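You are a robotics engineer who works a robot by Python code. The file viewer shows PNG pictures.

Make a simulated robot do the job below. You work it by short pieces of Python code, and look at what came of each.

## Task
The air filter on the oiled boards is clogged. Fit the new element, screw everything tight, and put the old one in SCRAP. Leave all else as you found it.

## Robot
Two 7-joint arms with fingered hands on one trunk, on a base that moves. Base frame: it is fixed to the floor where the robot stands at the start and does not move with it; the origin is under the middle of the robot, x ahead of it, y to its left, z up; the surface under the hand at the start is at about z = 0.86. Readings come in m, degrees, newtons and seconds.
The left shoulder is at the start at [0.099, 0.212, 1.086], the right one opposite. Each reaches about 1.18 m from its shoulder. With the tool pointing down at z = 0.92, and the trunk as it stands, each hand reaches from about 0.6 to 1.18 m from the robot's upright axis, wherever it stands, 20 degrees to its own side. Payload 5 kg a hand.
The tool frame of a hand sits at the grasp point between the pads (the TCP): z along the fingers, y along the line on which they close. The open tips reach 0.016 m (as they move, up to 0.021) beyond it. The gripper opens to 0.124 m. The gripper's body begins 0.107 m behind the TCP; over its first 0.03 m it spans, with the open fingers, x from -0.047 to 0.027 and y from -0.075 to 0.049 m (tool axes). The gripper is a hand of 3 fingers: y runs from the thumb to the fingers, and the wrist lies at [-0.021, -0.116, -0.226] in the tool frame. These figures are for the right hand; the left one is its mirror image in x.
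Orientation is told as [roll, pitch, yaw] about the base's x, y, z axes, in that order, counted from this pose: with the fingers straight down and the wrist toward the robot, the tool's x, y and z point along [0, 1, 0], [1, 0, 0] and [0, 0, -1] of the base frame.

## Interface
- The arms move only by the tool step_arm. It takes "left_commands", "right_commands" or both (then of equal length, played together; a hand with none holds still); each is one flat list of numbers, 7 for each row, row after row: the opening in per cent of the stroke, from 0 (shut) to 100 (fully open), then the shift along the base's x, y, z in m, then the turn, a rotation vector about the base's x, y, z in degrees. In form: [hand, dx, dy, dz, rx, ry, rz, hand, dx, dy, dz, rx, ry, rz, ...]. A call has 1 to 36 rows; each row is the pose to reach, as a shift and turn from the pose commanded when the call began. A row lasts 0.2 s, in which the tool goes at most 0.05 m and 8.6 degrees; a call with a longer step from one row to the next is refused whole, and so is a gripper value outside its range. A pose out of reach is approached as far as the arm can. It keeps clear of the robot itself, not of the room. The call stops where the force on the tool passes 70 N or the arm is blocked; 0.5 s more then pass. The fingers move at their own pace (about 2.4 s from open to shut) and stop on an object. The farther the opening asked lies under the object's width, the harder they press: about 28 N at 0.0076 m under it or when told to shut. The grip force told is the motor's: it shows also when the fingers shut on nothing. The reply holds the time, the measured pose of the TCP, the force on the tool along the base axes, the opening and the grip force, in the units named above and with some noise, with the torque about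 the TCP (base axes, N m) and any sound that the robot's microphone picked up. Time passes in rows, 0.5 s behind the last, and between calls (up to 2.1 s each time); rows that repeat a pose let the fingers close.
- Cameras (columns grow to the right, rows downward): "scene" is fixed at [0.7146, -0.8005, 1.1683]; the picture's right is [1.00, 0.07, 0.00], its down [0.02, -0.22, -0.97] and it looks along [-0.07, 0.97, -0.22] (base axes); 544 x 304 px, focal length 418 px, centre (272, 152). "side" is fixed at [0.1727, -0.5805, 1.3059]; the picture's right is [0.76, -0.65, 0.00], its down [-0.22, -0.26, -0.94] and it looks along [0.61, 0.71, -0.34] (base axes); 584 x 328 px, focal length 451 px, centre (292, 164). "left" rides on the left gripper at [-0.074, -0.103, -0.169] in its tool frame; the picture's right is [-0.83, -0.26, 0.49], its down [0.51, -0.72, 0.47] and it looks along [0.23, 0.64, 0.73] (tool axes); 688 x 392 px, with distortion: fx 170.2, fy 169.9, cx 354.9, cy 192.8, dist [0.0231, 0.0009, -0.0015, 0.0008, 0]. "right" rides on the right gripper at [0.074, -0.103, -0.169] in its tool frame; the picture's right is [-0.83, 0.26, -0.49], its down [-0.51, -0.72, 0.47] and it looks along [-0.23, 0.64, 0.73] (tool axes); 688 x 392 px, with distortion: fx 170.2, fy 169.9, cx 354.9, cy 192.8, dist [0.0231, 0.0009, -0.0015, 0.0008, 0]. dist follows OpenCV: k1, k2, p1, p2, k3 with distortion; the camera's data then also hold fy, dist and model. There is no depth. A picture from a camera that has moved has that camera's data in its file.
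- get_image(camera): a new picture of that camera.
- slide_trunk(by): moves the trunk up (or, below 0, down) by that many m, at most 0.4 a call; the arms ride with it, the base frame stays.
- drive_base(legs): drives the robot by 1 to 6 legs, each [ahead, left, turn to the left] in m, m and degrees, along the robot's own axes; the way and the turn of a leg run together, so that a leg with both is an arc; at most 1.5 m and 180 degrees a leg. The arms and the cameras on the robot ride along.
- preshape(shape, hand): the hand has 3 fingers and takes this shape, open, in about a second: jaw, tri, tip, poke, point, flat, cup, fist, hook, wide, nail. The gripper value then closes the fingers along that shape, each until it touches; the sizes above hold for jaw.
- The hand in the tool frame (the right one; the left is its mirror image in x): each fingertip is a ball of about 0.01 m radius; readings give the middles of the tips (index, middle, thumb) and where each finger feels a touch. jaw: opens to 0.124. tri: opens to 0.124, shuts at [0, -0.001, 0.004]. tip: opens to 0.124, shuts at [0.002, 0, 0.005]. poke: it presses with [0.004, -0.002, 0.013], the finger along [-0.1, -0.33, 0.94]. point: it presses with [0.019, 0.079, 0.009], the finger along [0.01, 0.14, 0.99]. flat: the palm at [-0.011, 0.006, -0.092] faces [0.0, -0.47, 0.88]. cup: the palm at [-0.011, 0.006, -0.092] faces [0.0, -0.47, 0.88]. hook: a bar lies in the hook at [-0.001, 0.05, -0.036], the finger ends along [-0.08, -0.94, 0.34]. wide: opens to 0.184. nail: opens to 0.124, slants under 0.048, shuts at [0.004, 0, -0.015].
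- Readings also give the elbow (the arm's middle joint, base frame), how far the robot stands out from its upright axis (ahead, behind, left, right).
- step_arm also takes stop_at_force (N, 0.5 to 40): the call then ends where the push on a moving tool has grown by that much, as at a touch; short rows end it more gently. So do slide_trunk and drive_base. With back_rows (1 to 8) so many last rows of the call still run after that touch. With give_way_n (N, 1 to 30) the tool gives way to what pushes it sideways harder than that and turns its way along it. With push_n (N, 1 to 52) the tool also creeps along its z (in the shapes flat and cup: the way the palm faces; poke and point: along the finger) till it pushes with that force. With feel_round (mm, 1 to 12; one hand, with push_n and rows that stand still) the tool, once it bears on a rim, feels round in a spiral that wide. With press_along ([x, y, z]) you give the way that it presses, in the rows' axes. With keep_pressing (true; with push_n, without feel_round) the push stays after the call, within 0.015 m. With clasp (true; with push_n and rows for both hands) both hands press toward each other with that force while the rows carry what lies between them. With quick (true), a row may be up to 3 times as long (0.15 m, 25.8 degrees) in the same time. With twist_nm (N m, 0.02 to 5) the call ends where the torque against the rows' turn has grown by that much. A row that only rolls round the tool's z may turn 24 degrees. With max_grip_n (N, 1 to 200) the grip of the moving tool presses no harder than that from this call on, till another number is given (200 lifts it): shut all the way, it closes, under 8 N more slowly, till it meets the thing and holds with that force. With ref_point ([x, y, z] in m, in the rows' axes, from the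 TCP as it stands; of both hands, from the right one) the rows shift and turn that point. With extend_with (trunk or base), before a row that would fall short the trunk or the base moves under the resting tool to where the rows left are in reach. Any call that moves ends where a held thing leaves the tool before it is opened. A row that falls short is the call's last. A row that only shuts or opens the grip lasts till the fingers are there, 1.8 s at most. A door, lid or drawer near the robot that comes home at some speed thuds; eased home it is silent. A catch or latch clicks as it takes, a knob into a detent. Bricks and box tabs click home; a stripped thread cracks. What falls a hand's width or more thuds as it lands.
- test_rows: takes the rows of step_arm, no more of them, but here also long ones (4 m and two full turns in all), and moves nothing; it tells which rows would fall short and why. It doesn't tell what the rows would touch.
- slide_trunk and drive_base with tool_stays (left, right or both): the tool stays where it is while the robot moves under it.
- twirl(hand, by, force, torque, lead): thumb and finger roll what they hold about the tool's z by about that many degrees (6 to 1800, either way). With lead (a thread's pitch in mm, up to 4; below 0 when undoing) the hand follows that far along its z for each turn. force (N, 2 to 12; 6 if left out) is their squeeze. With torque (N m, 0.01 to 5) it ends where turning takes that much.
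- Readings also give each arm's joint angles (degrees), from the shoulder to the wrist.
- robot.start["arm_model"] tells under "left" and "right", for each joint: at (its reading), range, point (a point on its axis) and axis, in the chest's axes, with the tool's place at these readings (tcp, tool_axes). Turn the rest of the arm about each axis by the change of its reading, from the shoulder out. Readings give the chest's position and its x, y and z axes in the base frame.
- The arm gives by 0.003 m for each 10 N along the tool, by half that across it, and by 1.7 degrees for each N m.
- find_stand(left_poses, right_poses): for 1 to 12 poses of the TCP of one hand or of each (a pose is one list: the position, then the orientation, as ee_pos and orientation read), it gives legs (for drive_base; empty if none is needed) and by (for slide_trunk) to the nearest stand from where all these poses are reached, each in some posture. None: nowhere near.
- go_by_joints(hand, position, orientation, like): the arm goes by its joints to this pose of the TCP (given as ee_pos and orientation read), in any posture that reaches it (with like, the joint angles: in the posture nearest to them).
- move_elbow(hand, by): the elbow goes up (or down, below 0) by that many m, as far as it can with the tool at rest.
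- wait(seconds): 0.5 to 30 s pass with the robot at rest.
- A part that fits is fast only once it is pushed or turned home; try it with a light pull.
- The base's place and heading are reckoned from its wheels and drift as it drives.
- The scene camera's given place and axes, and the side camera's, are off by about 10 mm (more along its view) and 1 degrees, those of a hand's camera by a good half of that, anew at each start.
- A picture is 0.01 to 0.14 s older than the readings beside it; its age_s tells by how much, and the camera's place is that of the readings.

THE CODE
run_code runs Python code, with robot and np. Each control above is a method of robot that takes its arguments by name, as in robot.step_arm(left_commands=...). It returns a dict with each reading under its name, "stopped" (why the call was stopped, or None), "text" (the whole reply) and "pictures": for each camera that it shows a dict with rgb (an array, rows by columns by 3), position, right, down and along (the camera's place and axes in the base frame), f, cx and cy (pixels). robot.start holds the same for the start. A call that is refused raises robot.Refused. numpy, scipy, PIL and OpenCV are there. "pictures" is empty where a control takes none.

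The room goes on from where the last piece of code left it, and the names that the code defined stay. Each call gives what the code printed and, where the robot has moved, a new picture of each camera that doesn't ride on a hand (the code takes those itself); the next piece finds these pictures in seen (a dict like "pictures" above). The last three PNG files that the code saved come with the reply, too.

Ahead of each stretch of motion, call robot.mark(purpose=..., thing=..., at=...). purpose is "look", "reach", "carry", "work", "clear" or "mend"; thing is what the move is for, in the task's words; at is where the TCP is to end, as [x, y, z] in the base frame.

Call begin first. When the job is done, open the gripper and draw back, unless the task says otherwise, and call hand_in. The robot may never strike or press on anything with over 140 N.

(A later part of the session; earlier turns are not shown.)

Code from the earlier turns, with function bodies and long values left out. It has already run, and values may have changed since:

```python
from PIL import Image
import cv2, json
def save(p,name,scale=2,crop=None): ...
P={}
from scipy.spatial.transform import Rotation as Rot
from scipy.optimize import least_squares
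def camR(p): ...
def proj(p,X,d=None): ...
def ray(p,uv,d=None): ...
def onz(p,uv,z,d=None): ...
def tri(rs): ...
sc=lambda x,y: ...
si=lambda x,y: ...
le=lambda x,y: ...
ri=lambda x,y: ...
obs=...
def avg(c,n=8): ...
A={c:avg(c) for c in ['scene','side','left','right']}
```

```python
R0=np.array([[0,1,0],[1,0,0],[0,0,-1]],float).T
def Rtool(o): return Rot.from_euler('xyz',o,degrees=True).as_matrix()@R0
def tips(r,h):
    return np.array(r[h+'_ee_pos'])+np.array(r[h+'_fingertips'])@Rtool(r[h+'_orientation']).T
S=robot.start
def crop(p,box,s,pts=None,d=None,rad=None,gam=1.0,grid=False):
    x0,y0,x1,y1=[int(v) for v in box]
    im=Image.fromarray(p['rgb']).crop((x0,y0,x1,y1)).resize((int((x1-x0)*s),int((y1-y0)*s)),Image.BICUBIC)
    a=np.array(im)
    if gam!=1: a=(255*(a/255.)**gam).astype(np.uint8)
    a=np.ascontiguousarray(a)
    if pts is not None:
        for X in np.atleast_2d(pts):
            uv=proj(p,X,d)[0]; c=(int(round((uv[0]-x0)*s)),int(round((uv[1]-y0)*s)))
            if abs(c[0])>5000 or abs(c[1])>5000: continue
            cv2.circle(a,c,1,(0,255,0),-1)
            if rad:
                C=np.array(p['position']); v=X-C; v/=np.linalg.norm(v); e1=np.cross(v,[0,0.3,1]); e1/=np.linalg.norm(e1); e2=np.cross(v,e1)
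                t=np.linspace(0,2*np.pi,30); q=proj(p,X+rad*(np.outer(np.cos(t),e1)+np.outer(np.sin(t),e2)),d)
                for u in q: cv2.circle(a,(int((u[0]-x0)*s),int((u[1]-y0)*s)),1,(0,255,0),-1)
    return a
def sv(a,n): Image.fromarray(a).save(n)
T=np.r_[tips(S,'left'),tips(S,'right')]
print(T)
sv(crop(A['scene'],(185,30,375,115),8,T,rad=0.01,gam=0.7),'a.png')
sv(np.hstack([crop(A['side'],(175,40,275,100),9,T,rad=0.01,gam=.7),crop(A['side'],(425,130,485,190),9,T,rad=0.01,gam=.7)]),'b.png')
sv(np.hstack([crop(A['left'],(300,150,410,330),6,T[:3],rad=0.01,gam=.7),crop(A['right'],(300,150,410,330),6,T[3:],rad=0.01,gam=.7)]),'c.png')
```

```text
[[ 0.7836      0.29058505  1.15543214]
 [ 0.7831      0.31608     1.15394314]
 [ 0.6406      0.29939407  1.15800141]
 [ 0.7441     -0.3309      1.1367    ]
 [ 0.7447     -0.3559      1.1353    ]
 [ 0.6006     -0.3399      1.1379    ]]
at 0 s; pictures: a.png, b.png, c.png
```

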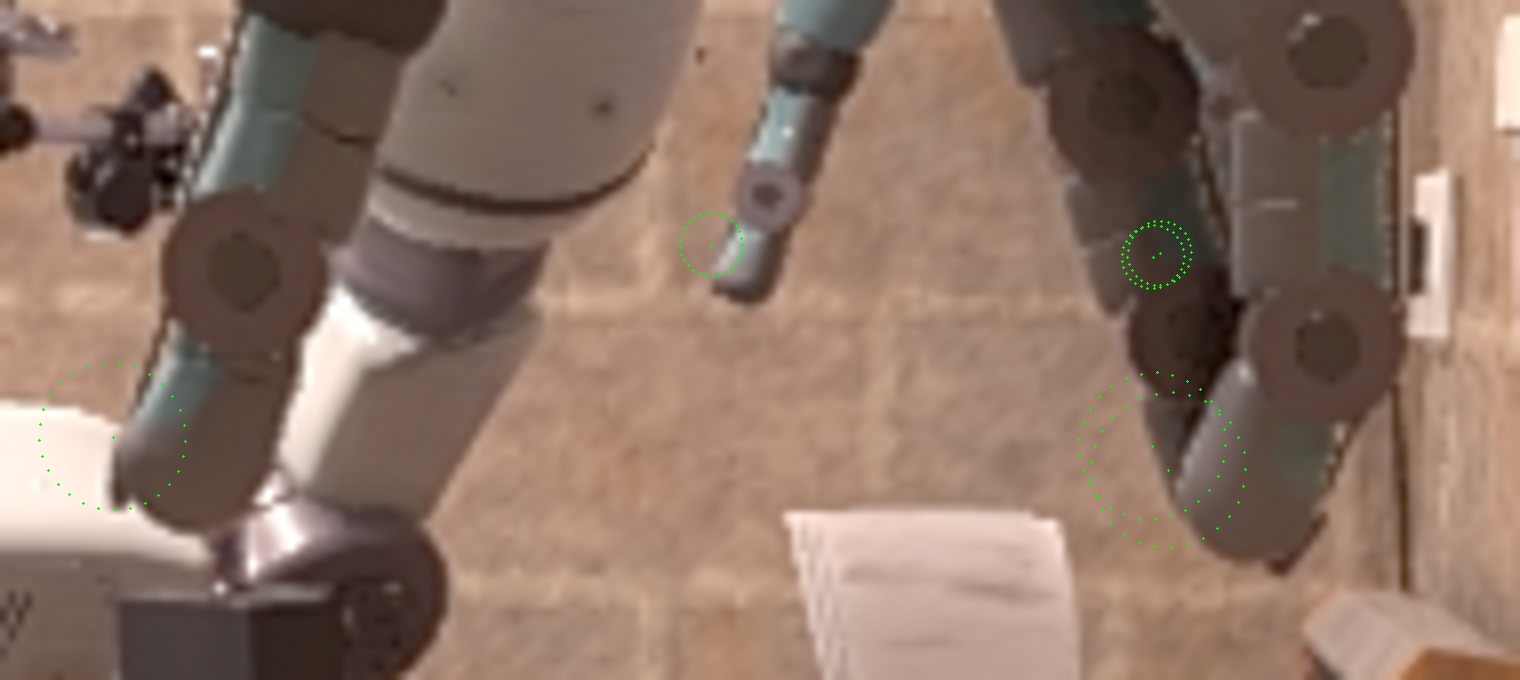

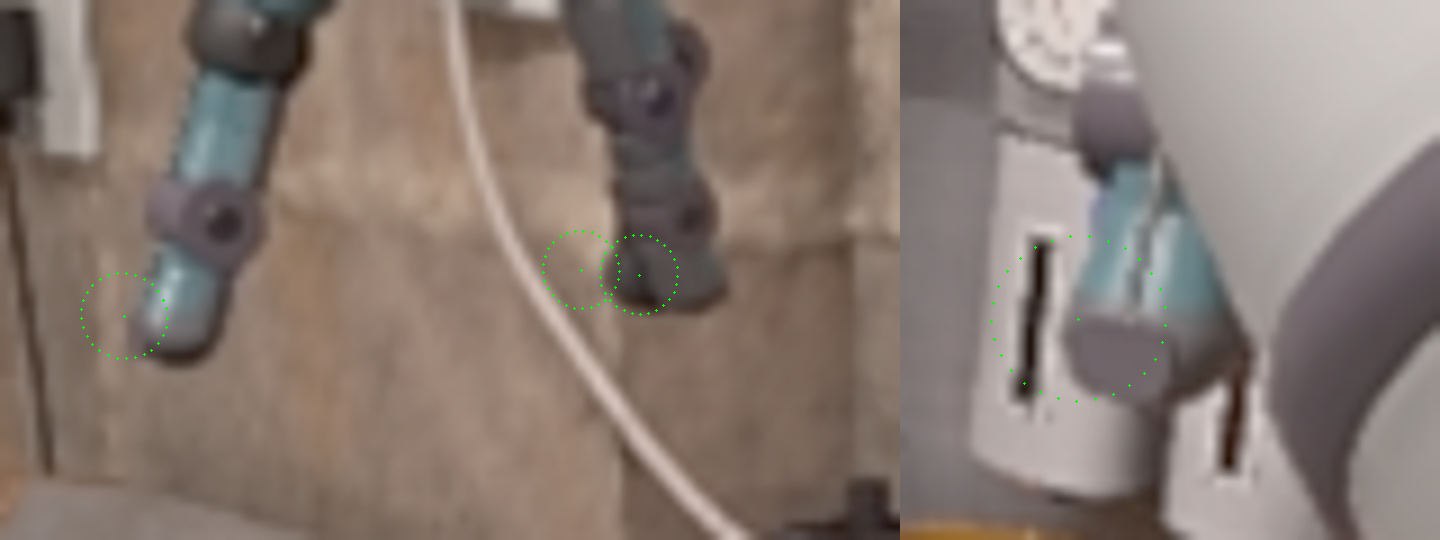

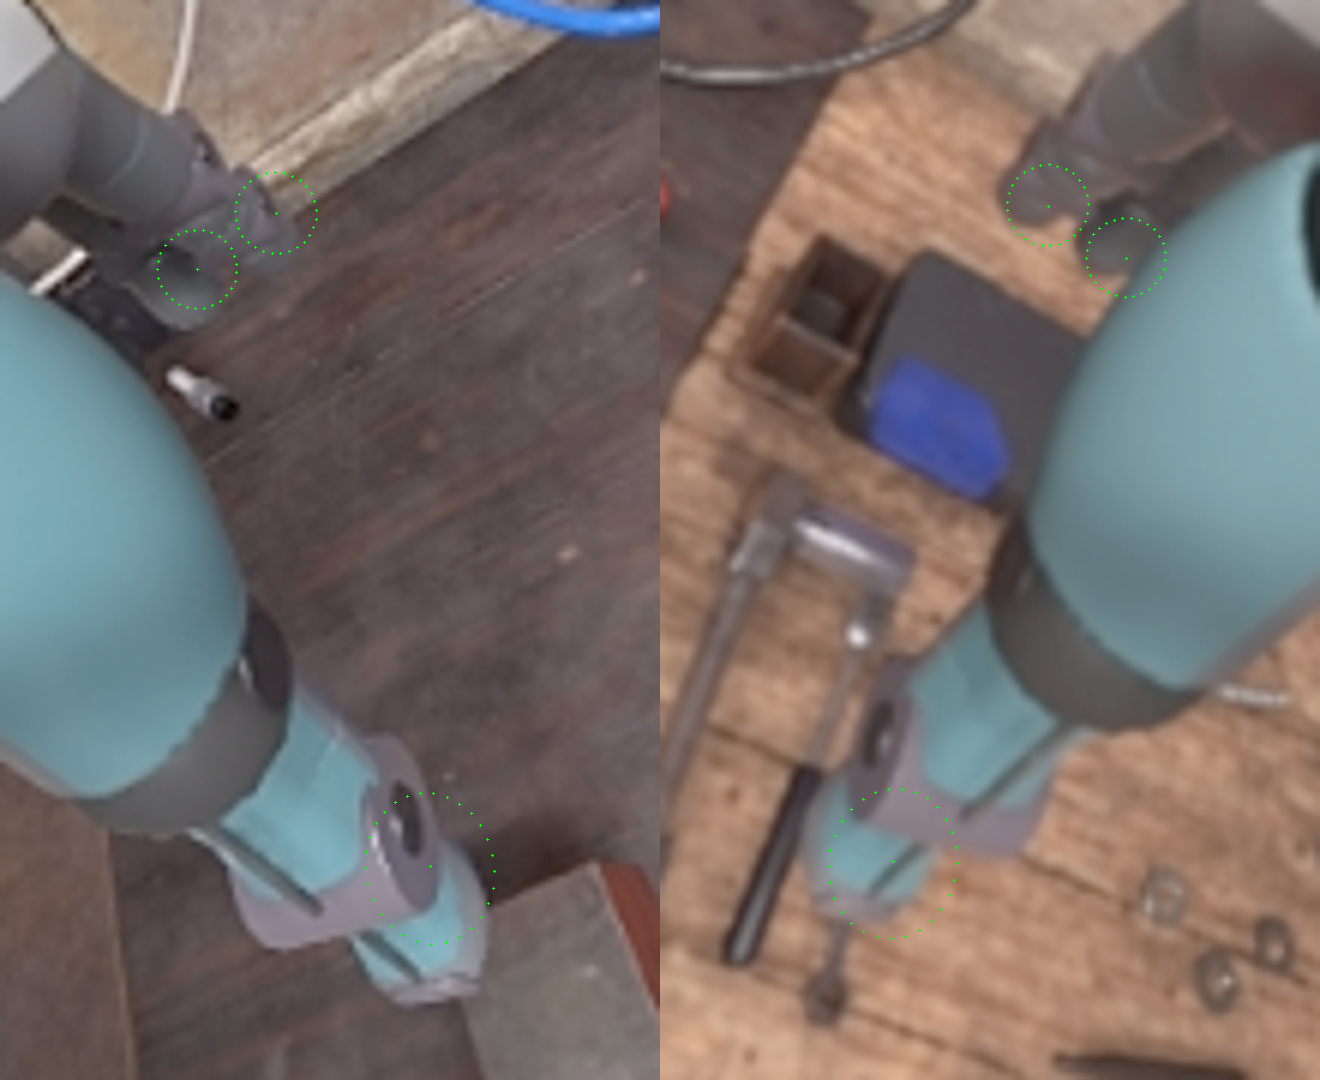

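```python
# views: name -> (picture, camera name)
V={c:(A[c],c) for c in A}
known=[('scene',T[5],(185+200/8,30+455/8),1.0),('scene',T[4],(185+1255/8,30+485/8),1.0),('scene',T[2],(185+750/8,30+272/8),0.7),
('side',T[2],(175+180/9,40+325/9),0.7),('side',T[0],(175+690/9,40+275/9),0.7),('side',T[1],(175+635/9,40+272/9),1),('side',T[5],(425+250/9,130+335/9),2),
('left',T[0],(300+255/6,150+250/6),2),('left',T[1],(300+180/6,150+295/6),2),('left',T[2],(300+425/6,150+930/6),2.5),
('right',T[3],(300+375/6,150+190/6),1.5),('right',T[4],(300+452/6,150+240/6),1.5),('right',T[5],(300+215/6,150+845/6),2.5)]
a28=lambda x,y:(x/2.8,y/2.8); b26=lambda x,y:(x/2.6,y/2.6)
obs['ts1']=dict(scene=sc(383,648),side=b26(1017,789),right=(251.5,244))
obs['ts2']=dict(scene=sc(343,698),side=b26(1048,820),right=(261.5,253.5))
obs['ts3']=dict(scene=sc(293,694),side=b26(1030,830),right=(256.5,260))
obs['ts4']=dict(scene=sc(814,734),side=si(1230,577),right=ri(940,625),left=le(1430,229))
obs['ts5']=dict(scene=sc(72,631),right=(215.5,290))
obs['plug']=dict(scene=sc(928,101),side=b26(700,401),left=(300+225/6,150+405/6))
cams=['scene','side','left','right']
def BA(verbose=True):
    names=list(obs)
    X0=np.array([tri([ray(V[v][0],uv) for v,uv in obs[k].items()])[0] for k in names])
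    def unpack(x): return {c:x[6*i:6*i+6] for i,c in enumerate(cams)},x[24:].reshape(-1,3)
    def res(x):
        D,X=unpack(x); r=[]; XX=dict(zip(names,X))
        for c in cams:
            s=1 if c in('scene','side') else 0.55
            r+=list(D[c][:3]/(np.array([.006,.006,.012])*s))+list(D[c][3:]/(np.radians(0.7)*s))
        for k in names:
            for v,uv in obs[k].items():
                r+=list((proj(V[v][0],XX[k],D[V[v][1]])[0]-uv)/0.5)
        for v,Xk,uv,s in known: r+=list((proj(V[v][0],Xk,D[V[v][1]])[0]-uv)/s)
        for g in [['redNL','redFL','redFR','redNR'],['blueNL','blueFL','blueFR','blueNR'],['stain','ts1','ts2','ts3','ts4','ts5']]:
            z=np.array([XX[k][2] for k in g]); r+=list((z-z.mean())/0.0007)
        r+=list((XX['drain'][:2]-XX['nuttop'][:2])/0.0005)
        for f in extra: r+=list(f(XX,D))
        return np.array(r)
    s=least_squares(res,np.r_[np.zeros(24),X0.ravel()],loss='soft_l1',x_scale=0.01)
    D,X=unpack(s.x); XX=dict(zip(names,X))
    cov=np.linalg.inv(s.jac.T@s.jac); sd=np.sqrt(np.diag(cov))[24:].reshape(-1,3)
    if verbose:
        for c in cams: print(c,(D[c][:3]*1000).round(1),np.degrees(D[c][3:]).round(2))
        for k,e in zip(names,sd): print(k,XX[k].round(4),(e*1000).round(1),{v:round(float(np.linalg.norm(proj(V[v][0],XX[k],D[V[v][1]])[0]-uv)),1) for v,uv in obs[k].items()})
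        print([ (v,(proj(V[v][0],Xk,D[V[v][1]])[0]-uv).round(1).tolist()) for v,Xk,uv,s in known])
    return D,XX
extra=[]
D,XX=BA()
```

```text
scene [-9.9  1.1  6.9] [-0.54  0.08  0.07]
side [-6.1  0.2  2.2] [-0.12  0.38  0.19]
left [ 1.7 -5.8  1.2] [-0.06 -0.38 -0.28]
right [ 4.4  3.1 -0.7] [ 0.05  0.04 -0.07]
drain [ 0.7569 -0.0664  0.9882] [1.1 1.3 1.2] {'scene': 0.2, 'side': 0.3, 'left': 0.0, 'right': 0.1}
nuttop [ 0.757  -0.0664  0.9553] [1.1 1.3 1.3] {'scene': 0.2, 'side': 0.3, 'left': 0.2, 'right': 0.2}
newtop [0.6983 0.1991 0.8993] [1.4 1.8 1.8] {'scene': 0.1, 'side': 0.1, 'left': 0.1}
port [ 0.7225 -0.099   0.8783] [1.3 1.5 1.7] {'scene': 0.7, 'side': 0.4, 'left': 0.4, 'right': 1.6}
redNL [ 0.7899 -0.1359  0.8931] [1.8 1.8 1.7] {'scene': 0.7, 'side': 0.4, 'right': 0.8}
redFL [ 0.8743 -0.1486  0.8928] [1.6 1.5 1.7] {'scene': 0.6, 'side': 0.5, 'left': 0.9, 'right': 0.2}
redFR [ 0.8571 -0.2412  0.8934] [1.6 1.6 1.7] {'scene': 0.8, 'side': 0.3, 'left': 0.7, 'right': 0.2}
redNR [ 0.7745 -0.2257  0.8926] [1.3 1.5 1.7] {'scene': 0.3, 'side': 0.8, 'left': 2.0, 'right': 0.7}
blueNL [0.5999 0.1333 0.8758] [1.3 1.7 1.7] {'scene': 1.0, 'side': 0.3, 'left': 0.4}
blueFL [0.6736 0.1349 0.8761] [1.3 1.7 1.7] {'scene': 0.6, 'side': 0.0, 'left': 0.2}
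blueFR [0.676  0.0428 0.8757] [1.2 1.5 1.6] {'scene': 0.4, 'side': 0.6, 'left': 0.1, 'right': 1.0}
blueNR [0.6026 0.0385 0.8755] [1.5 1.8 1.7] {'scene': 1.2, 'side': 1.2, 'left': 1.7, 'right': 2.5}
screwhead [ 0.55   -0.0174  0.8673] [1.3 2.  2.1] {'scene': 0.6, 'side': 0.5, 'right': 0.2}
stain [0.9185 0.0496 0.8618] [2.  1.7 1.8] {'scene': 0.4, 'left': 0.1, 'right': 0.5}
ts1 [ 0.6697 -0.2267  0.8623] [1.3 1.5 1.7] {'scene': 0.0, 'side': 0.3, 'right': 0.2}
ts2 [ 0.6602 -0.2562  0.8622] [1.3 1.6 1.7] {'scene': 0.1, 'side': 0.3, 'right': 0.1}
ts3 [ 0.6455 -0.2547  0.8621] [1.3 1.6 1.7] {'scene': 0.2, 'side': 0.2, 'right': 0.4}
ts4 [ 0.7914 -0.2656  0.862 ] [1.4 1.6 1.8] {'scene': 0.4, 'side': 0.2, 'right': 0.1, 'left': 0.2}
ts5 [ 0.5754 -0.2232  0.8621] [1.4 1.6 1.8] {'scene': 0.1, 'right': 0.0}
plug [0.9576 0.4571 0.8719] [2.9 3.7 2.6] {'scene': 0.2, 'side': 0.1, 'left': 0.1}
[('scene', [-2.1, -0.3]), ('scene', [0.3, 0.2]), ('scene', [-0.3, -0.3]), ('side', [-0.1, -0.5]), ('side', [0.2, 0.6]), ('side', [-0.2, 0.4]), ('side', [1.7, -0.5]), ('left', [1.2, -2.0]), ('left', [0.6, -0.2]), ('left', [-1.5, -3.4]), ('right', [-0.7, 0.4]), ('right', [-0.5, 0.8]), ('right', [-1.2, -1.2])]
at 0 s; pictures: none, as the robot has not moved
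```

```python
def circ(c,r,z,n=48):
    t=np.linspace(0,2*np.pi,n,endpoint=False); return np.c_[c[0]+r*np.cos(t),c[1]+r*np.sin(t),np.full(n,z)]
F=np.array([0.757,-0.0664])
def zr(c,uv,ctr=F,p=None):
    # height and sideways offset of a pixel in the upright plane through the axis facing the camera
    C,v=ray(p or A[c],uv,D[c]); n=np.r_[ctr-C[:2],0]; n/=np.linalg.norm(n); t=(np.r_[ctr,0]-C)@n/(v@n); X=C+t*v
    return round(float(np.cross(n,X-np.r_[ctr,0])[2]),4),round(float(X[2]),4)
sv(np.hstack([crop(A['scene'],(300,155,360,245),12,gam=.7),crop(A['side'],(325,175,385,265),12,gam=.7)]),'a.png')
sv(np.hstack([crop(A['scene'],(285,162,315,195),16,gam=.7),crop(A['side'],(233,184,263,217),16,gam=.7),crop(A['left'],(438,238,468,271),16,gam=.7)]),'b.png')
```

```text
at 0 s; pictures: a.png, b.png
```

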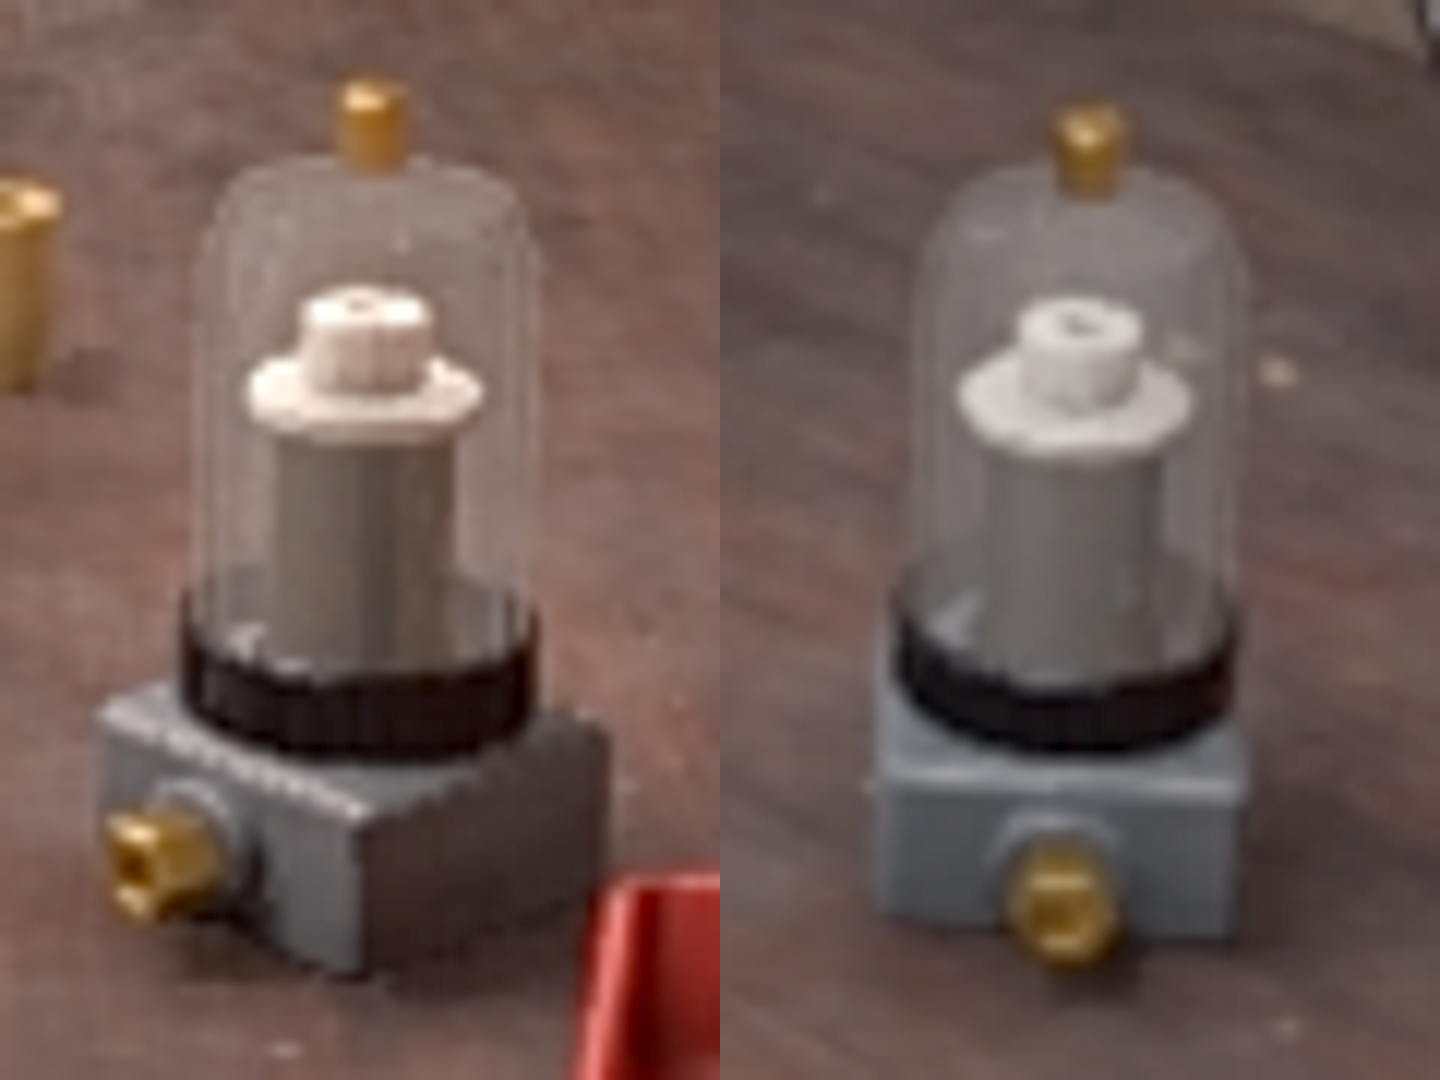

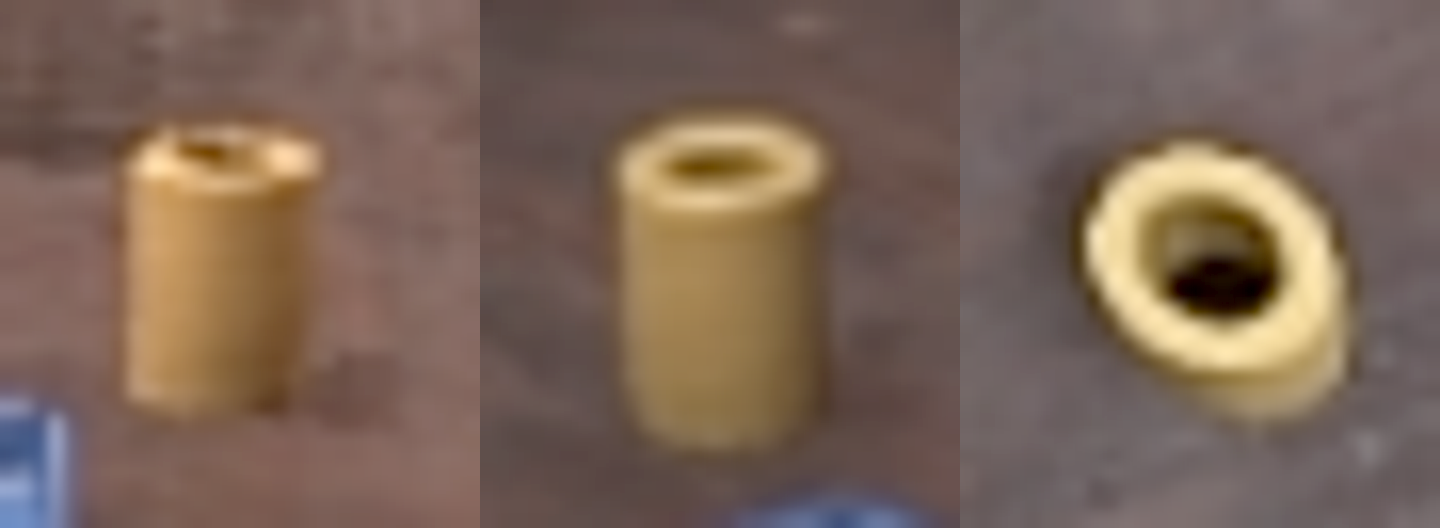

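```python
s12=lambda x,y:(300+x/12,155+y/12); d12=lambda x,y:(325+(x-720)/12,175+y/12)
for n,uv in dict(bowlL=(197,300),bowlR=(545,300),bowltop=(372,165),shoulderL=(215,215),nutL=(302,310),nutR=(432,310),flL=(247,395),flR=(483,395),elL=(272,520),elR=(458,520),ringL=(180,610),ringR=(538,620),ringLb=(180,690),ringRb=(535,700)).items(): print(n,zr('scene',s12(*uv)))
for n,uv in dict(bowlL=(912,330),bowlR=(1250,330),nutL=(1020,322),nutR=(1143,325),flL=(958,397),flR=(1192,403),elL=(985,520),elR=(1162,520),ringL=(892,600),ringR=(1240,610)).items(): print(n,zr('side',d12(*uv)))
l14=lambda x,y:(520+x/14,110+y/14)
print('corner near top',tri([ray(A['scene'],s12(360,818),D['scene']),ray(A['side'],d12(1243,790),D['side'])]))
print('corner near bot',tri([ray(A['scene'],s12(355,978),D['scene']),ray(A['side'],d12(1232,935),D['side'])]))
print('corner left top',tri([ray(A['scene'],s12(100,715),D['scene']),ray(A['side'],d12(880,778),D['side']),ray(A['left'],l14(995,1020),D['left'])]))
print('far-left top',onz(A['left'],l14(325,985),0.888,D['left']),'right top',onz(A['scene'],s12(610,725),0.888,D['scene']))
print('ports',onz(A['left'],l14(1215,920),0.876,D['left']),onz(A['left'],l14(140,868),0.876,D['left']))
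N=np.array([0.6983,0.1991])
for uv in [(128,160),(322,160),(128,385),(308,385)]: print(zr('scene',(285+uv[0]/16,162+uv[1]/16),N))
for uv in [(617,165),(826,162),(665,165),(778,163)]: print(zr('side',(233+(uv[0]-480)/16,184+uv[1]/16),N))
for uv in [(1085,240),(1340,285),(1135,240),(1285,275)]: print(onz(A['left'],(438+(uv[0]-960)/16,238+uv[1]/16),0.899,D['left']))
```

```text
bowlL (0.0258, 0.9551)
bowlR (-0.0258, 0.9573)
bowltop (0.0004, 0.9771)
shoulderL (0.0234, 0.9684)
nutL (0.0101, 0.9542)
nutR (-0.0092, 0.955)
flL (0.0179, 0.9405)
flR (-0.0172, 0.9421)
elL (0.0137, 0.9209)
elR (-0.0142, 0.9223)
ringL (0.0272, 0.9059)
ringR (-0.0266, 0.9071)
ringLb (0.0269, 0.893)
ringRb (-0.0267, 0.8943)
bowlL (0.026, 0.952)
bowlR (-0.026, 0.9556)
nutL (0.0094, 0.9545)
nutR (-0.0096, 0.9553)
flL (0.0184, 0.941)
flR (-0.0178, 0.9426)
elL (0.0133, 0.92)
elR (-0.0142, 0.9221)
ringL (0.0274, 0.9047)
ringR (-0.0272, 0.9073)
corner near top (array([ 0.75523053, -0.10560297,  0.88983745]), [0.4, 0.4])
corner near bot (array([ 0.75517261, -0.10535004,  0.86455355]), [0.1, 0.1])
corner left top (array([ 0.71778621, -0.06679328,  0.88991103]), [0.5, 1.9, 1.8])
far-left top [ 0.75941894 -0.02869169  0.888     ] right top [ 0.79587133 -0.06137818  0.888     ]
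ports [ 0.72316014 -0.10139983  0.876     ] [ 0.79168975 -0.03483489  0.876     ]
(0.015, 0.8983)
(-0.0147, 0.8988)
(0.0146, 0.8622)
(-0.0132, 0.8628)
(0.0144, 0.8994)
(-0.0149, 0.8985)
(0.0077, 0.8991)
(-0.0081, 0.8987)
[0.70624214 0.21058398 0.899     ]
[0.68965529 0.18713658 0.899     ]
[0.70381928 0.20517434 0.899     ]
[0.69312842 0.19198588 0.899     ]
at 0 s; pictures: none, as the robot has not moved
```

```python
sv(crop(A['scene'],(140,0,320,200),6,gam=.7),'a.png')
sv(crop(A['side'],(20,20,230,240),5,gam=.7),'b.png')
def t2(a,b): 
    X,e=tri([ray(A['scene'],a,D['scene']),ray(A['side'],b,D['side'])]); return X.round(3),e
print('gadget knob',t2(a28(475,115),b26(178,152)))
print('gadget top',t2(a28(518,90),b26(268,130)))
print('box top R',t2(a28(637,293),b26(340,362)))
print('box top L',t2(a28(561,293),b26(252,368)))
print('vise tail',t2(a28(803,388),b26(533,414)))
print('vise handle',t2(a28(492,385),b26(148,500)))
print('blue hose low',t2(a28(1205,497),b26(947,438)))
print('frl corner',t2(a28(1253,594),b26(1033,512)),t2(a28(1363,703),b26(1208,574)),t2(a28(1363,203),b26(1088,207)))
print('edge',onz(A['scene'],a28(330,808),0.861,D['scene']),onz(A['scene'],a28(590,480),0.861,D['scene']))
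print('pen box',t2(a28(1095,790),b26(1360,708)))
```

```text
gadget knob (array([0.378, 0.239, 1.215]), [3.2, 3.2])
gadget top (array([0.426, 0.206, 1.231]), [0.3, 0.3])
box top R (array([0.499, 0.327, 1.043]), [6.0, 6.0])
box top L (array([0.428, 0.32 , 1.048]), [0.7, 0.7])
vise tail (array([0.663, 0.32 , 0.959]), [0.4, 0.4])
vise handle (array([0.346, 0.349, 0.952]), [0.0, 0.0])
blue hose low (array([0.985, 0.107, 0.917]), [0.8, 0.8])
frl corner (array([0.992, 0.008, 0.874]), [0.6, 0.6]) (array([ 0.998, -0.162,  0.873]), [0.5, 0.5]) (array([1.04 , 0.012, 1.144]), [0.6, 0.6])
edge [ 0.45634834 -0.29358713  0.861     ] [0.4492688  0.32591016 0.861     ]
pen box (array([ 0.807, -0.358,  0.924]), [1.9, 1.9])
at 0 s; pictures: a.png, b.png
```

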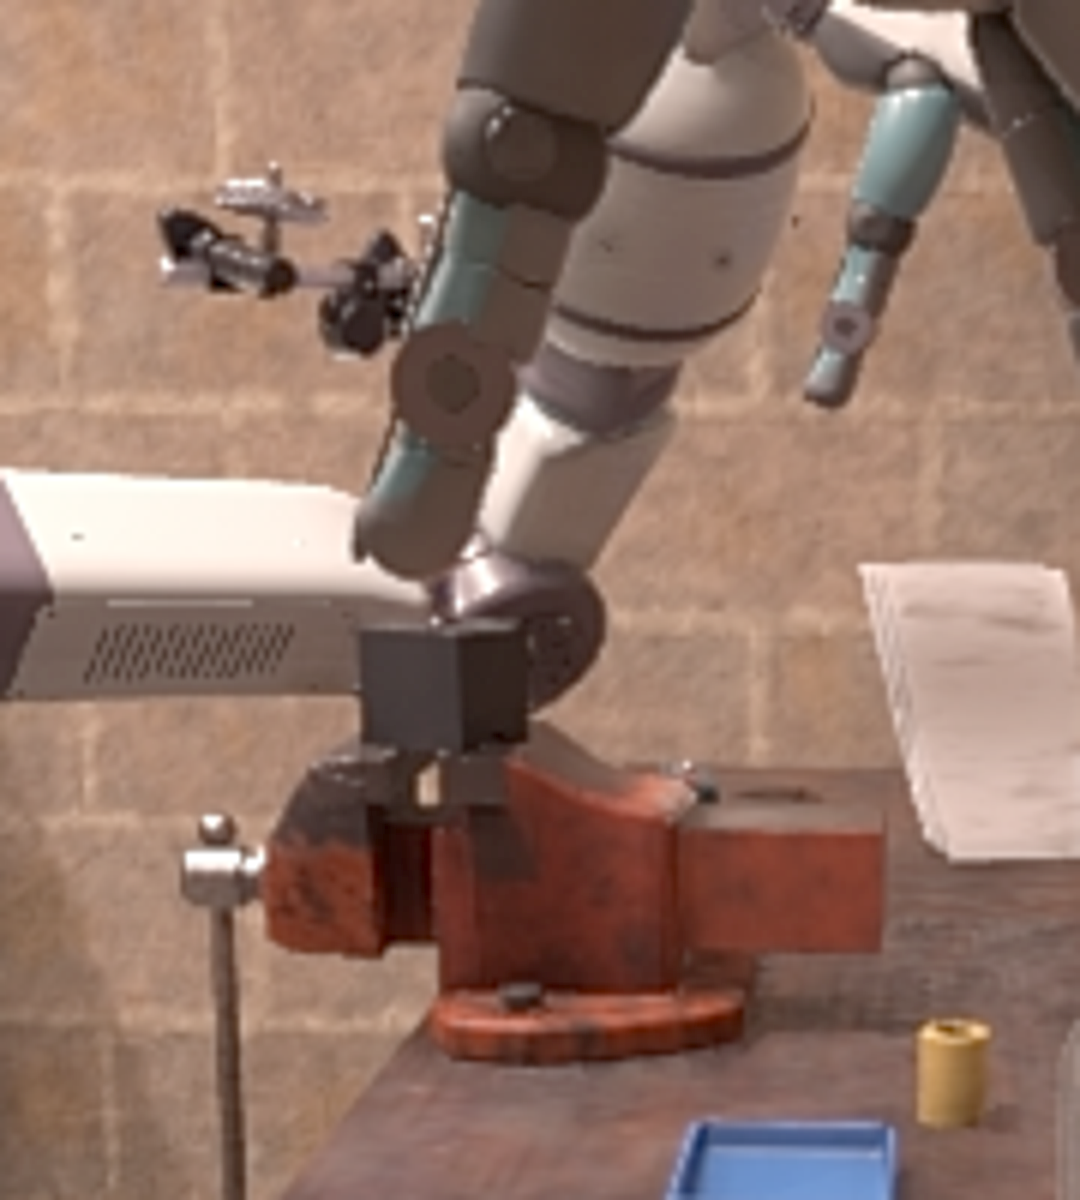

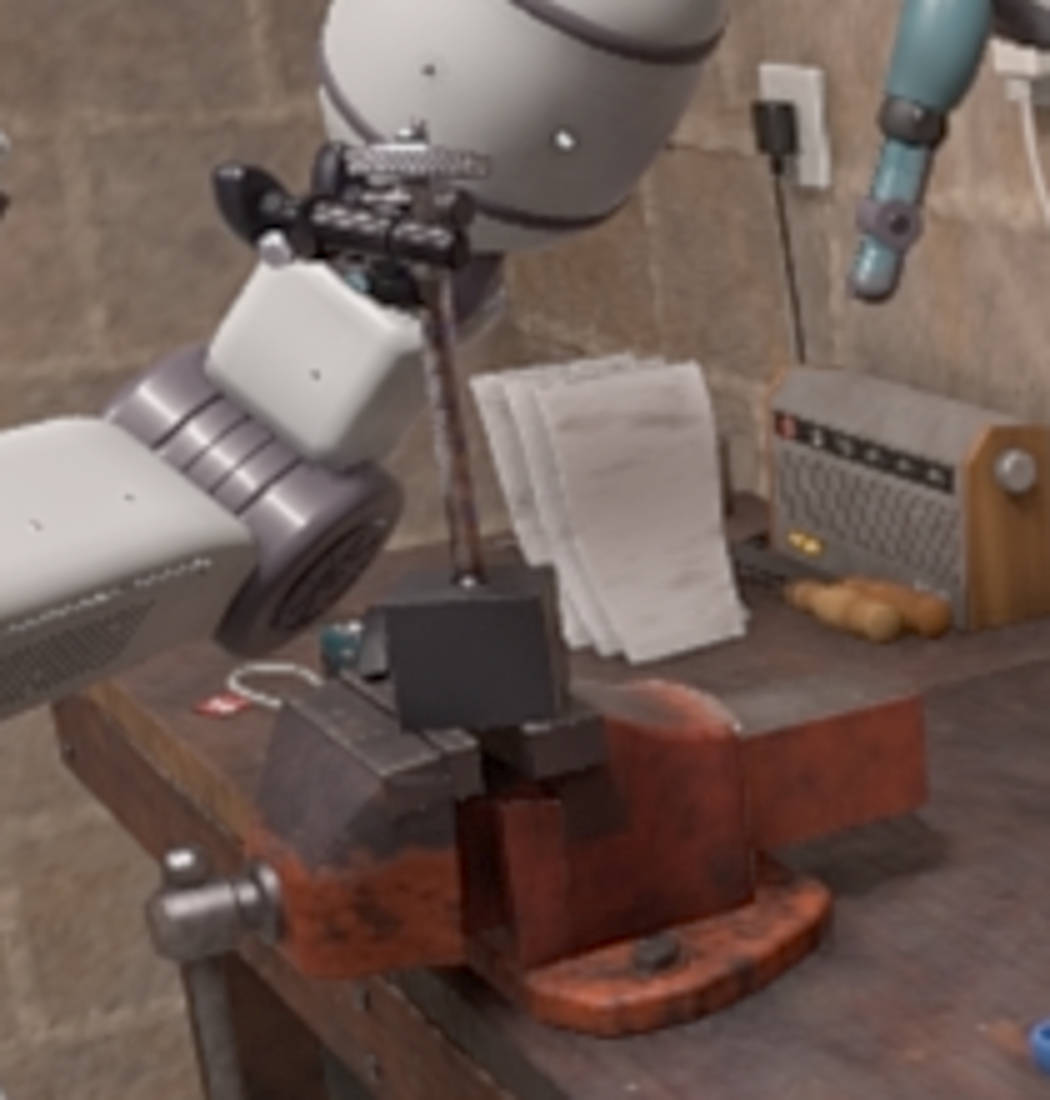

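```python
import time
AM=S['arm_model']
def fk(h,q,chest=None):
    m=AM[h]; R=np.eye(3); t=np.zeros(3); pts=[]
    for i in range(7):
        p=np.array(m['point'][i]); a=np.array(m['axis'][i]); a=a/np.linalg.norm(a)
        pts.append(R@p+t)
        Ri=Rot.from_rotvec(a*np.radians(q[i]-m['at'][i])).as_matrix()
        t=t+R@(p-Ri@p); R=R@Ri
    tcp=R@np.array(m['tcp'])+t; Rt=R@np.array(m['tool_axes']).T
    c=chest or S; Rc=np.array(c['chest axes']).T; pc=np.array(c['chest position'])
    return np.array(pts)@Rc.T+pc, Rc@tcp+pc, Rc@Rt
print(fk('right',S['right_joint angles']))
def rows_to(p0,o0,way):
    out=[]
    for g,p,o in way:
        rv=Rot.from_matrix(Rtool(o)@Rtool(o0).T).as_rotvec(degrees=True)
        out+=[g,*(np.array(p)-p0),*rv]
    return [float(v) for v in out]
p0=np.array(S['right_ee_pos'])
for yaws in [[0,0,30,60,90,120,150],[0,0,-20,-40,-60,-90,-120]]:
    way=[(70,[0.757,-0.066,1.05],[0,0,0])]+[(70,[0.757,-0.066,0.945],[0,0,y]) for y in yaws[1:]]
    r=robot.test_rows(right_commands=rows_to(p0,[0,0,0],way)); print(r['text']); print(r.keys())
```

```text
(array([[ 0.098848  , -0.1272    ,  1.0859    ],
       [ 0.098848  , -0.2109    ,  1.0859    ],
       [ 0.17168238, -0.33333461,  1.06807475],
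       [ 0.36498727, -0.60865925,  1.05171666],
       [ 0.44453697, -0.54516056,  1.15614448],
       [ 0.55770341, -0.36041079,  1.36413736],
       [ 0.59072913, -0.36051599,  1.32021863]]), array([ 0.6733143 , -0.33933906,  1.13855479]), array([[ 4.75614600e-04,  1.00002583e+00, -7.04684857e-04],
       [ 9.99999935e-01, -4.70236885e-04, -6.40614588e-04],
       [-6.35050038e-04, -7.04633685e-04, -1.00002573e+00]]))
right hand would fall short: row 4, 5, 6, 7 (row 4: joint 7 at its end (1 is at the shoulder); short by 0.0 m and 7.0 degrees; another posture of the arm reaches the last pose; with extend_with the robot looks for a place from which the rows are in reach)
right fingertips at the last pose, as now bent (base frame): [[0.692, -0.039, 0.94], [0.703, -0.017, 0.939], [0.82, -0.103, 0.942]]
dict_keys(['stopped', 'text', 'right hand would fall short', 'right fingertips at the last pose, as now bent (base frame)', 'pictures'])
every row is in reach
right fingertips at the last pose, as now bent (base frame): [[0.73, -0.133, 0.94], [0.708, -0.121, 0.939], [0.794, -0.004, 0.942]]
dict_keys(['stopped', 'text', 'every row is in reach', 'right fingertips at the last pose, as now bent (base frame)', 'pictures'])
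at 0 s; pictures: scene, side
```

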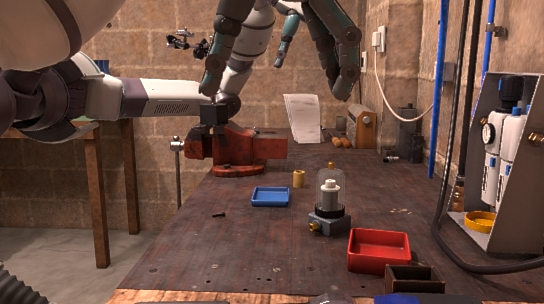

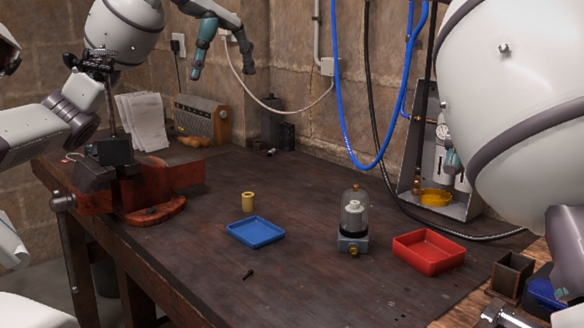

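```python
def ik(h,p,R,q0,chest=None,elbow_z=None,w0=1e-4):
    rg=np.array(AM[h]['range'],float)
    def f(q):
        pts,t,Rt=fk(h,q,chest)
        r=[*(t-p),*(0.3*Rot.from_matrix(Rt@R.T).as_rotvec()),*(w0*np.radians(q-q0))]
        if elbow_z is not None: r.append(0.05*(pts[3][2]-elbow_z))
        return r
    q0=np.clip(np.array(q0,float),rg[:,0]+.5,rg[:,1]-.5)
    s=least_squares(f,q0,bounds=(rg[:,0],rg[:,1]),x_scale=50)
    return s.x,np.linalg.norm(s.fun[:6])
def seg(a,b,n=12): return np.linspace(a,b,n)
OBS=np.r_[seg([0.465,0.33,1.0],[0.465,0.33,1.24]),seg([0.465,0.33,1.19],[0.378,0.239,1.215]),seg([0.378,0.239,1.215],[0.44,0.2,1.23]),
  seg([0.43,0.31,1.045],[0.5,0.31,1.045],3),seg([0.43,0.37,1.045],[0.5,0.37,1.045],3),seg([0.45,0.28,0.99],[0.45,0.42,0.99],4),seg([0.52,0.32,0.99],[0.66,0.32,0.96],5),seg([0.52,0.38,0.99],[0.66,0.38,0.96],5)]
def clear(h,q,chest=None):
    pts,t,Rt=fk(h,q,chest)
    up=seg(pts[1],pts[3]); fo=np.r_[seg(pts[3],pts[4],4),seg(pts[4],pts[5])]
    d=lambda a:np.linalg.norm(a[:,None]-OBS[None],axis=2).min()
    return round(d(up),3),round(d(fo),3)
print('start',clear('left',S['left_joint angles']))
ang=np.radians(44); av=np.array([np.cos(ang),np.sin(ang),0]); n2=np.array([np.sin(ang),-np.cos(ang),0])
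def Rhold(t,y=n2,a=-av):
    t=np.radians(t); z=a*np.sin(t)+np.array([0,0,-np.cos(t)]); return np.c_[np.cross(y,z),y,z]
def eul(R): return Rot.from_matrix(R@R0.T).as_euler('xyz',degrees=True)
for t in [40,55,70]:
  for ez in [1.05,1.15,1.25,1.35]:
    R=Rhold(t); q,e=ik('left',np.array([0.762,-0.061,0.883]),R,S['left_joint angles'],elbow_z=ez)
    pts=fk('left',q)[0]
    print(t,ez,q.round(0),round(e,4),pts[3].round(2),pts[5].round(2),clear('left',q))
print()
for y in [-60,-30,0,30,50,70,90]:
  for ez in [1.05,1.2,1.35]:
    q,e=ik('right',np.array([0.757,-0.066,0.945]),Rtool([0,0,y]),S['right_joint angles'],elbow_z=ez); pts=fk('right',q)[0]
    print(y,ez,q.round(0),round(e,4),pts[3].round(2),pts[5].round(2))
```

```text
start (np.float64(0.122), np.float64(0.12))
40 1.05 [121.  36. -88.  89. 121. -48.   7.] 0.0 [0.5  0.47 1.05] [0.8  0.13 1.04] (np.float64(0.048), np.float64(0.074))
40 1.15 [ 137.   34. -111.   89.  146.  -38.   -8.] 0.0 [0.51 0.45 1.15] [0.8  0.13 1.04] (np.float64(0.085), np.float64(0.118))
40 1.25 [ 145.   30. -124.   89.  164.  -34.  -21.] 0.0002 [0.51 0.43 1.21] [0.8  0.13 1.04] (np.float64(0.067), np.float64(0.109))
40 1.35 [ 145.   30. -124.   90.  164.  -34.  -21.] 0.0006 [0.51 0.43 1.21] [0.8  0.13 1.04] (np.float64(0.067), np.float64(0.109))
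55 1.05 [121.  36. -94.  84. 146. -47.  -6.] 0.0 [0.51 0.46 1.05] [0.82 0.16 0.99] (np.float64(0.045), np.float64(0.064))
55 1.15 [ 132.   34. -110.   84.  164.  -43.  -18.] 0.0001 [0.51 0.45 1.11] [0.82 0.16 1.  ] (np.float64(0.071), np.float64(0.096))
55 1.25 [ 132.   34. -110.   84.  164.  -43.  -18.] 0.0005 [0.51 0.45 1.12] [0.82 0.16 1.  ] (np.float64(0.071), np.float64(0.097))
55 1.35 [ 132.   34. -110.   84.  164.  -43.  -18.] 0.0009 [0.51 0.45 1.12] [0.82 0.16 1.  ] (np.float64(0.072), np.float64(0.097))
70 1.05 [118.  35. -96.  79. 164. -51. -14.] 0.0001 [0.51 0.46 1.03] [0.84 0.17 0.94] (np.float64(0.039), np.float64(0.031))
70 1.15 [119.  35. -96.  79. 164. -51. -14.] 0.0004 [0.51 0.46 1.03] [0.84 0.17 0.94] (np.float64(0.039), np.float64(0.031))
70 1.25 [119.  35. -96.  79. 164. -51. -14.] 0.0008 [0.51 0.46 1.03] [0.84 0.17 0.94] (np.float64(0.039), np.float64(0.032))
70 1.35 [119.  35. -96.  79. 164. -51. -14.] 0.0012 [0.51 0.46 1.03] [0.84 0.17 0.94] (np.float64(0.039), np.float64(0.032))

-60 1.05 [ 137.   27.  -93.  102. -108.  115.  -51.] 0.0005 [ 0.53 -0.4   1.17] [0.68 0.02 1.17]
-60 1.2 [ 142.   26.  -99.  102. -104.  111.  -49.] 0.0 [ 0.53 -0.39  1.2 ] [0.68 0.02 1.17]
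-60 1.35 [ 163.   18. -127.  102.  -86.   87.  -47.] 0.0 [ 0.48 -0.33  1.35] [0.68 0.02 1.17]
-30 1.05 [ 120.   32.  -72.  111. -128.  113.  -86.] 0.0 [ 0.52 -0.43  1.05] [ 0.65 -0.03  1.17]
-30 1.2 [ 143.   33.  -99.  111. -113.   95.  -75.] 0.0 [ 0.5  -0.44  1.2 ] [ 0.65 -0.03  1.17]
-30 1.35 [ 165.   25. -127.  111.  -99.   73.  -68.] 0.0 [ 0.46 -0.39  1.35] [ 0.65 -0.03  1.17]
0 1.05 [ 119.   39.  -71.  114. -124.   93. -112.] 0.0 [ 0.49 -0.49  1.05] [ 0.64 -0.09  1.17]
0 1.2 [ 144.   40. -101.  114. -113.   75. -102.] 0.0 [ 0.47 -0.49  1.2 ] [ 0.64 -0.09  1.17]
0 1.35 [ 168.   31. -131.  114. -104.   53.  -94.] 0.0 [ 0.43 -0.43  1.35] [ 0.64 -0.09  1.17]
30 1.05 [ 119.   44.  -70.  111. -111.   76. -144.] 0.0 [ 0.47 -0.52  1.05] [ 0.67 -0.14  1.17]
30 1.2 [ 146.   45. -104.  111. -101.   56. -137.] 0.0 [ 0.44 -0.52  1.2 ] [ 0.67 -0.14  1.17]
30 1.35 [ 170.   34. -136.  111.  -89.   33. -134.] 0.0 [ 0.41 -0.46  1.35] [ 0.67 -0.14  1.17]
50 1.05 [ 119.   45.  -70.  107.  -98.   70. -169.] 0.0 [ 0.46 -0.52  1.05] [ 0.7  -0.17  1.17]
50 1.2 [ 146.   45. -105.  107.  -84.   49. -168.] 0.0 [ 0.44 -0.53  1.2 ] [ 0.7  -0.17  1.17]
50 1.35 [ 162.   40. -126.  107.  -72.   35. -172.] 0.0009 [ 0.43 -0.5   1.29] [ 0.7  -0.17  1.17]
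70 1.05 [ 138.   46.  -95.  111.  -90.   53. -172.] 0.0749 [ 0.45 -0.53  1.16] [ 0.67 -0.15  1.16]
70 1.2 [ 140.   46.  -97.  111.  -90.   52. -172.] 0.0749 [ 0.45 -0.53  1.17] [ 0.67 -0.15  1.16]
70 1.35 [ 142.   46. -100.  111.  -89.   51. -172.] 0.0749 [ 0.45 -0.53  1.18] [ 0.67 -0.15  1.16]
90 1.05 [ 170.   33. -142.  118.  -94.   12. -172.] 0.1515 [ 0.42 -0.45  1.35] [ 0.63 -0.14  1.11]
90 1.2 [ 170.   33. -142.  118.  -94.   12. -172.] 0.1515 [ 0.42 -0.45  1.35] [ 0.63 -0.14  1.11]
90 1.35 [ 170.   33. -142.  118.  -94.   12. -172.] 0.1515 [ 0.42 -0.45  1.35] [ 0.63 -0.14  1.11]
at 0 s; pictures: none, as the robot has not moved
```

```python
from scipy.spatial.transform import Slerp
from scipy.interpolate import CubicSpline, PchipInterpolator
cmd={h:[np.array(S[h+'_ee_pos'],float),Rtool(S[h+'_orientation']),100.] for h in ['left','right']}
last=S; LOG=[]
def show(r,h='right'):
    global last
    last=r; LOG.append(r)
    print('t',r.get('clock'),'stopped:',r.get('stopped'))
    for hh in ([h] if isinstance(h,str) else h):
        print(hh,{k[len(hh)+1:]:v for k,v in r.items() if k.startswith(hh+'_')})
    ex={k:v for k,v in r.items() if not k.startswith(('left_','right_')) and k not in('text','pictures','stopped','clock','stands out','chest axes','chest position','robot x, y, heading','trunk travel left (down, up)')}
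    if ex: print(ex)
def asR(o): return o if np.shape(o)==(3,3) else Rtool(o)
def path(h,way,v=0.04,w=7.5,ease=True,nmin=2):
    """smooth path through the waypoints (grip,pos,orientation) -> list of absolute rows"""
    p0,Rr,g0=cmd[h]
    Ps=np.array([p0]+[x[1] for x in way],float); Rs=Rot.from_matrix([Rr]+[asR(x[2]) for x in way]); G=np.array([g0]+[x[0] for x in way],float)
    L=np.maximum(np.linalg.norm(np.diff(Ps,axis=0),axis=1)/v,np.degrees((Rs[1:]*Rs[:-1].inv()).magnitude())/w); L=np.maximum(L,1e-3)
    s=np.r_[0,np.cumsum(L)]; fp=PchipInterpolator(s,Ps) ; fr=Slerp(s,Rs)
    n=max(nmin,int(np.ceil(s[-1])))
    while True:
        u=np.arange(1,n+1)/n
        if ease: u=0.45*u+0.55*(0.5-0.5*np.cos(np.pi*u))
        t=np.clip(u*s[-1],0,s[-1]); pp=fp(t); rr=fr(t)
        dp=np.linalg.norm(np.diff(np.r_[[p0],pp],axis=0),axis=1).max()
        allr=Rot.concatenate([Rs[0],rr]); dr=np.degrees((allr[1:]*allr[:-1].inv()).magnitude()).max()
        if dp<=v*1.2 and dp<0.049 and dr<=w*1.12: break
        n+=1
    return [(float(g),p,R) for g,p,R in zip(np.interp(t,s,G),pp,rr.as_matrix())]
def flat(h,rows):
    p0,Rr,_=cmd[h]; out=[]
    for g,p,R in rows: out+=[g,*(np.array(p)-p0),*Rot.from_matrix(asR(R)@Rr.T).as_rotvec(degrees=True)]
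    return [float(x) for x in out]
def sync(h,r): cmd[h][0]=np.array(r[h+'_ee_pos'],float); cmd[h][1]=Rtool(r[h+'_orientation'])
def run(h,rows,quiet=False,**kw):
    r=robot.step_arm(**{h+'_commands':flat(h,rows)},**kw)
    cmd[h]=[np.array(rows[-1][1],float),asR(rows[-1][2]),rows[-1][0]]
    if r['stopped'] or 'push_n' in kw or 'give_way_n' in kw: sync(h,r)
    if quiet:
        global last
        last=r; LOG.append(r)
    else: show(r,h)
    return r
def go(h,way,v=0.04,w=7.5,**kw): return run(h,path(h,way,v,w),**kw)
def tcp_for(axis_xy,z,yaw,off=(-0.002,0.0)):
    R=Rtool([0,0,yaw]); return np.r_[axis_xy,z]-R@np.array([off[0],off[1],0])
robot.mark(purpose='reach',thing='filter bowl',at=tcp_for(F,0.95,-35).tolist())
r=go('right',[(80,[0.74,-0.14,1.08],[0,0,-24]),(68,tcp_for(F,1.02,-35),[0,0,-35])])
B={c:avg(c,5) for c in ['scene','side','right']}
save(B['right'],'a.png',2.2)
```

```text
t 2.4 stopped: None
right {'ee_pos': [0.7593, -0.0659, 1.0196], 'orientation': [-0.2, 0.1, -35.3], 'ft_force': [0.4, -0.2, -0.5], 'torque': [0.02, 0.0, -0.03], 'gripper_width': 0.0837, 'grasp_force': 0.0, 'shape': 'jaw', 'fingertips': [[0.0079, 0.0509, 0.0047], [-0.0147, 0.051, 0.0047], [-0.0002, -0.0517, 0.0036]], 'joint angles': [144.5, 31.7, -93.0, 106.7, -108.6, 103.6, -75.0], 'elbow': [0.5036, -0.4309, 1.219]}
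{"right joints allow a turn about the tool's z of": [270.0, -80.0]}
at 2 s; pictures: scene, side, a.png
```

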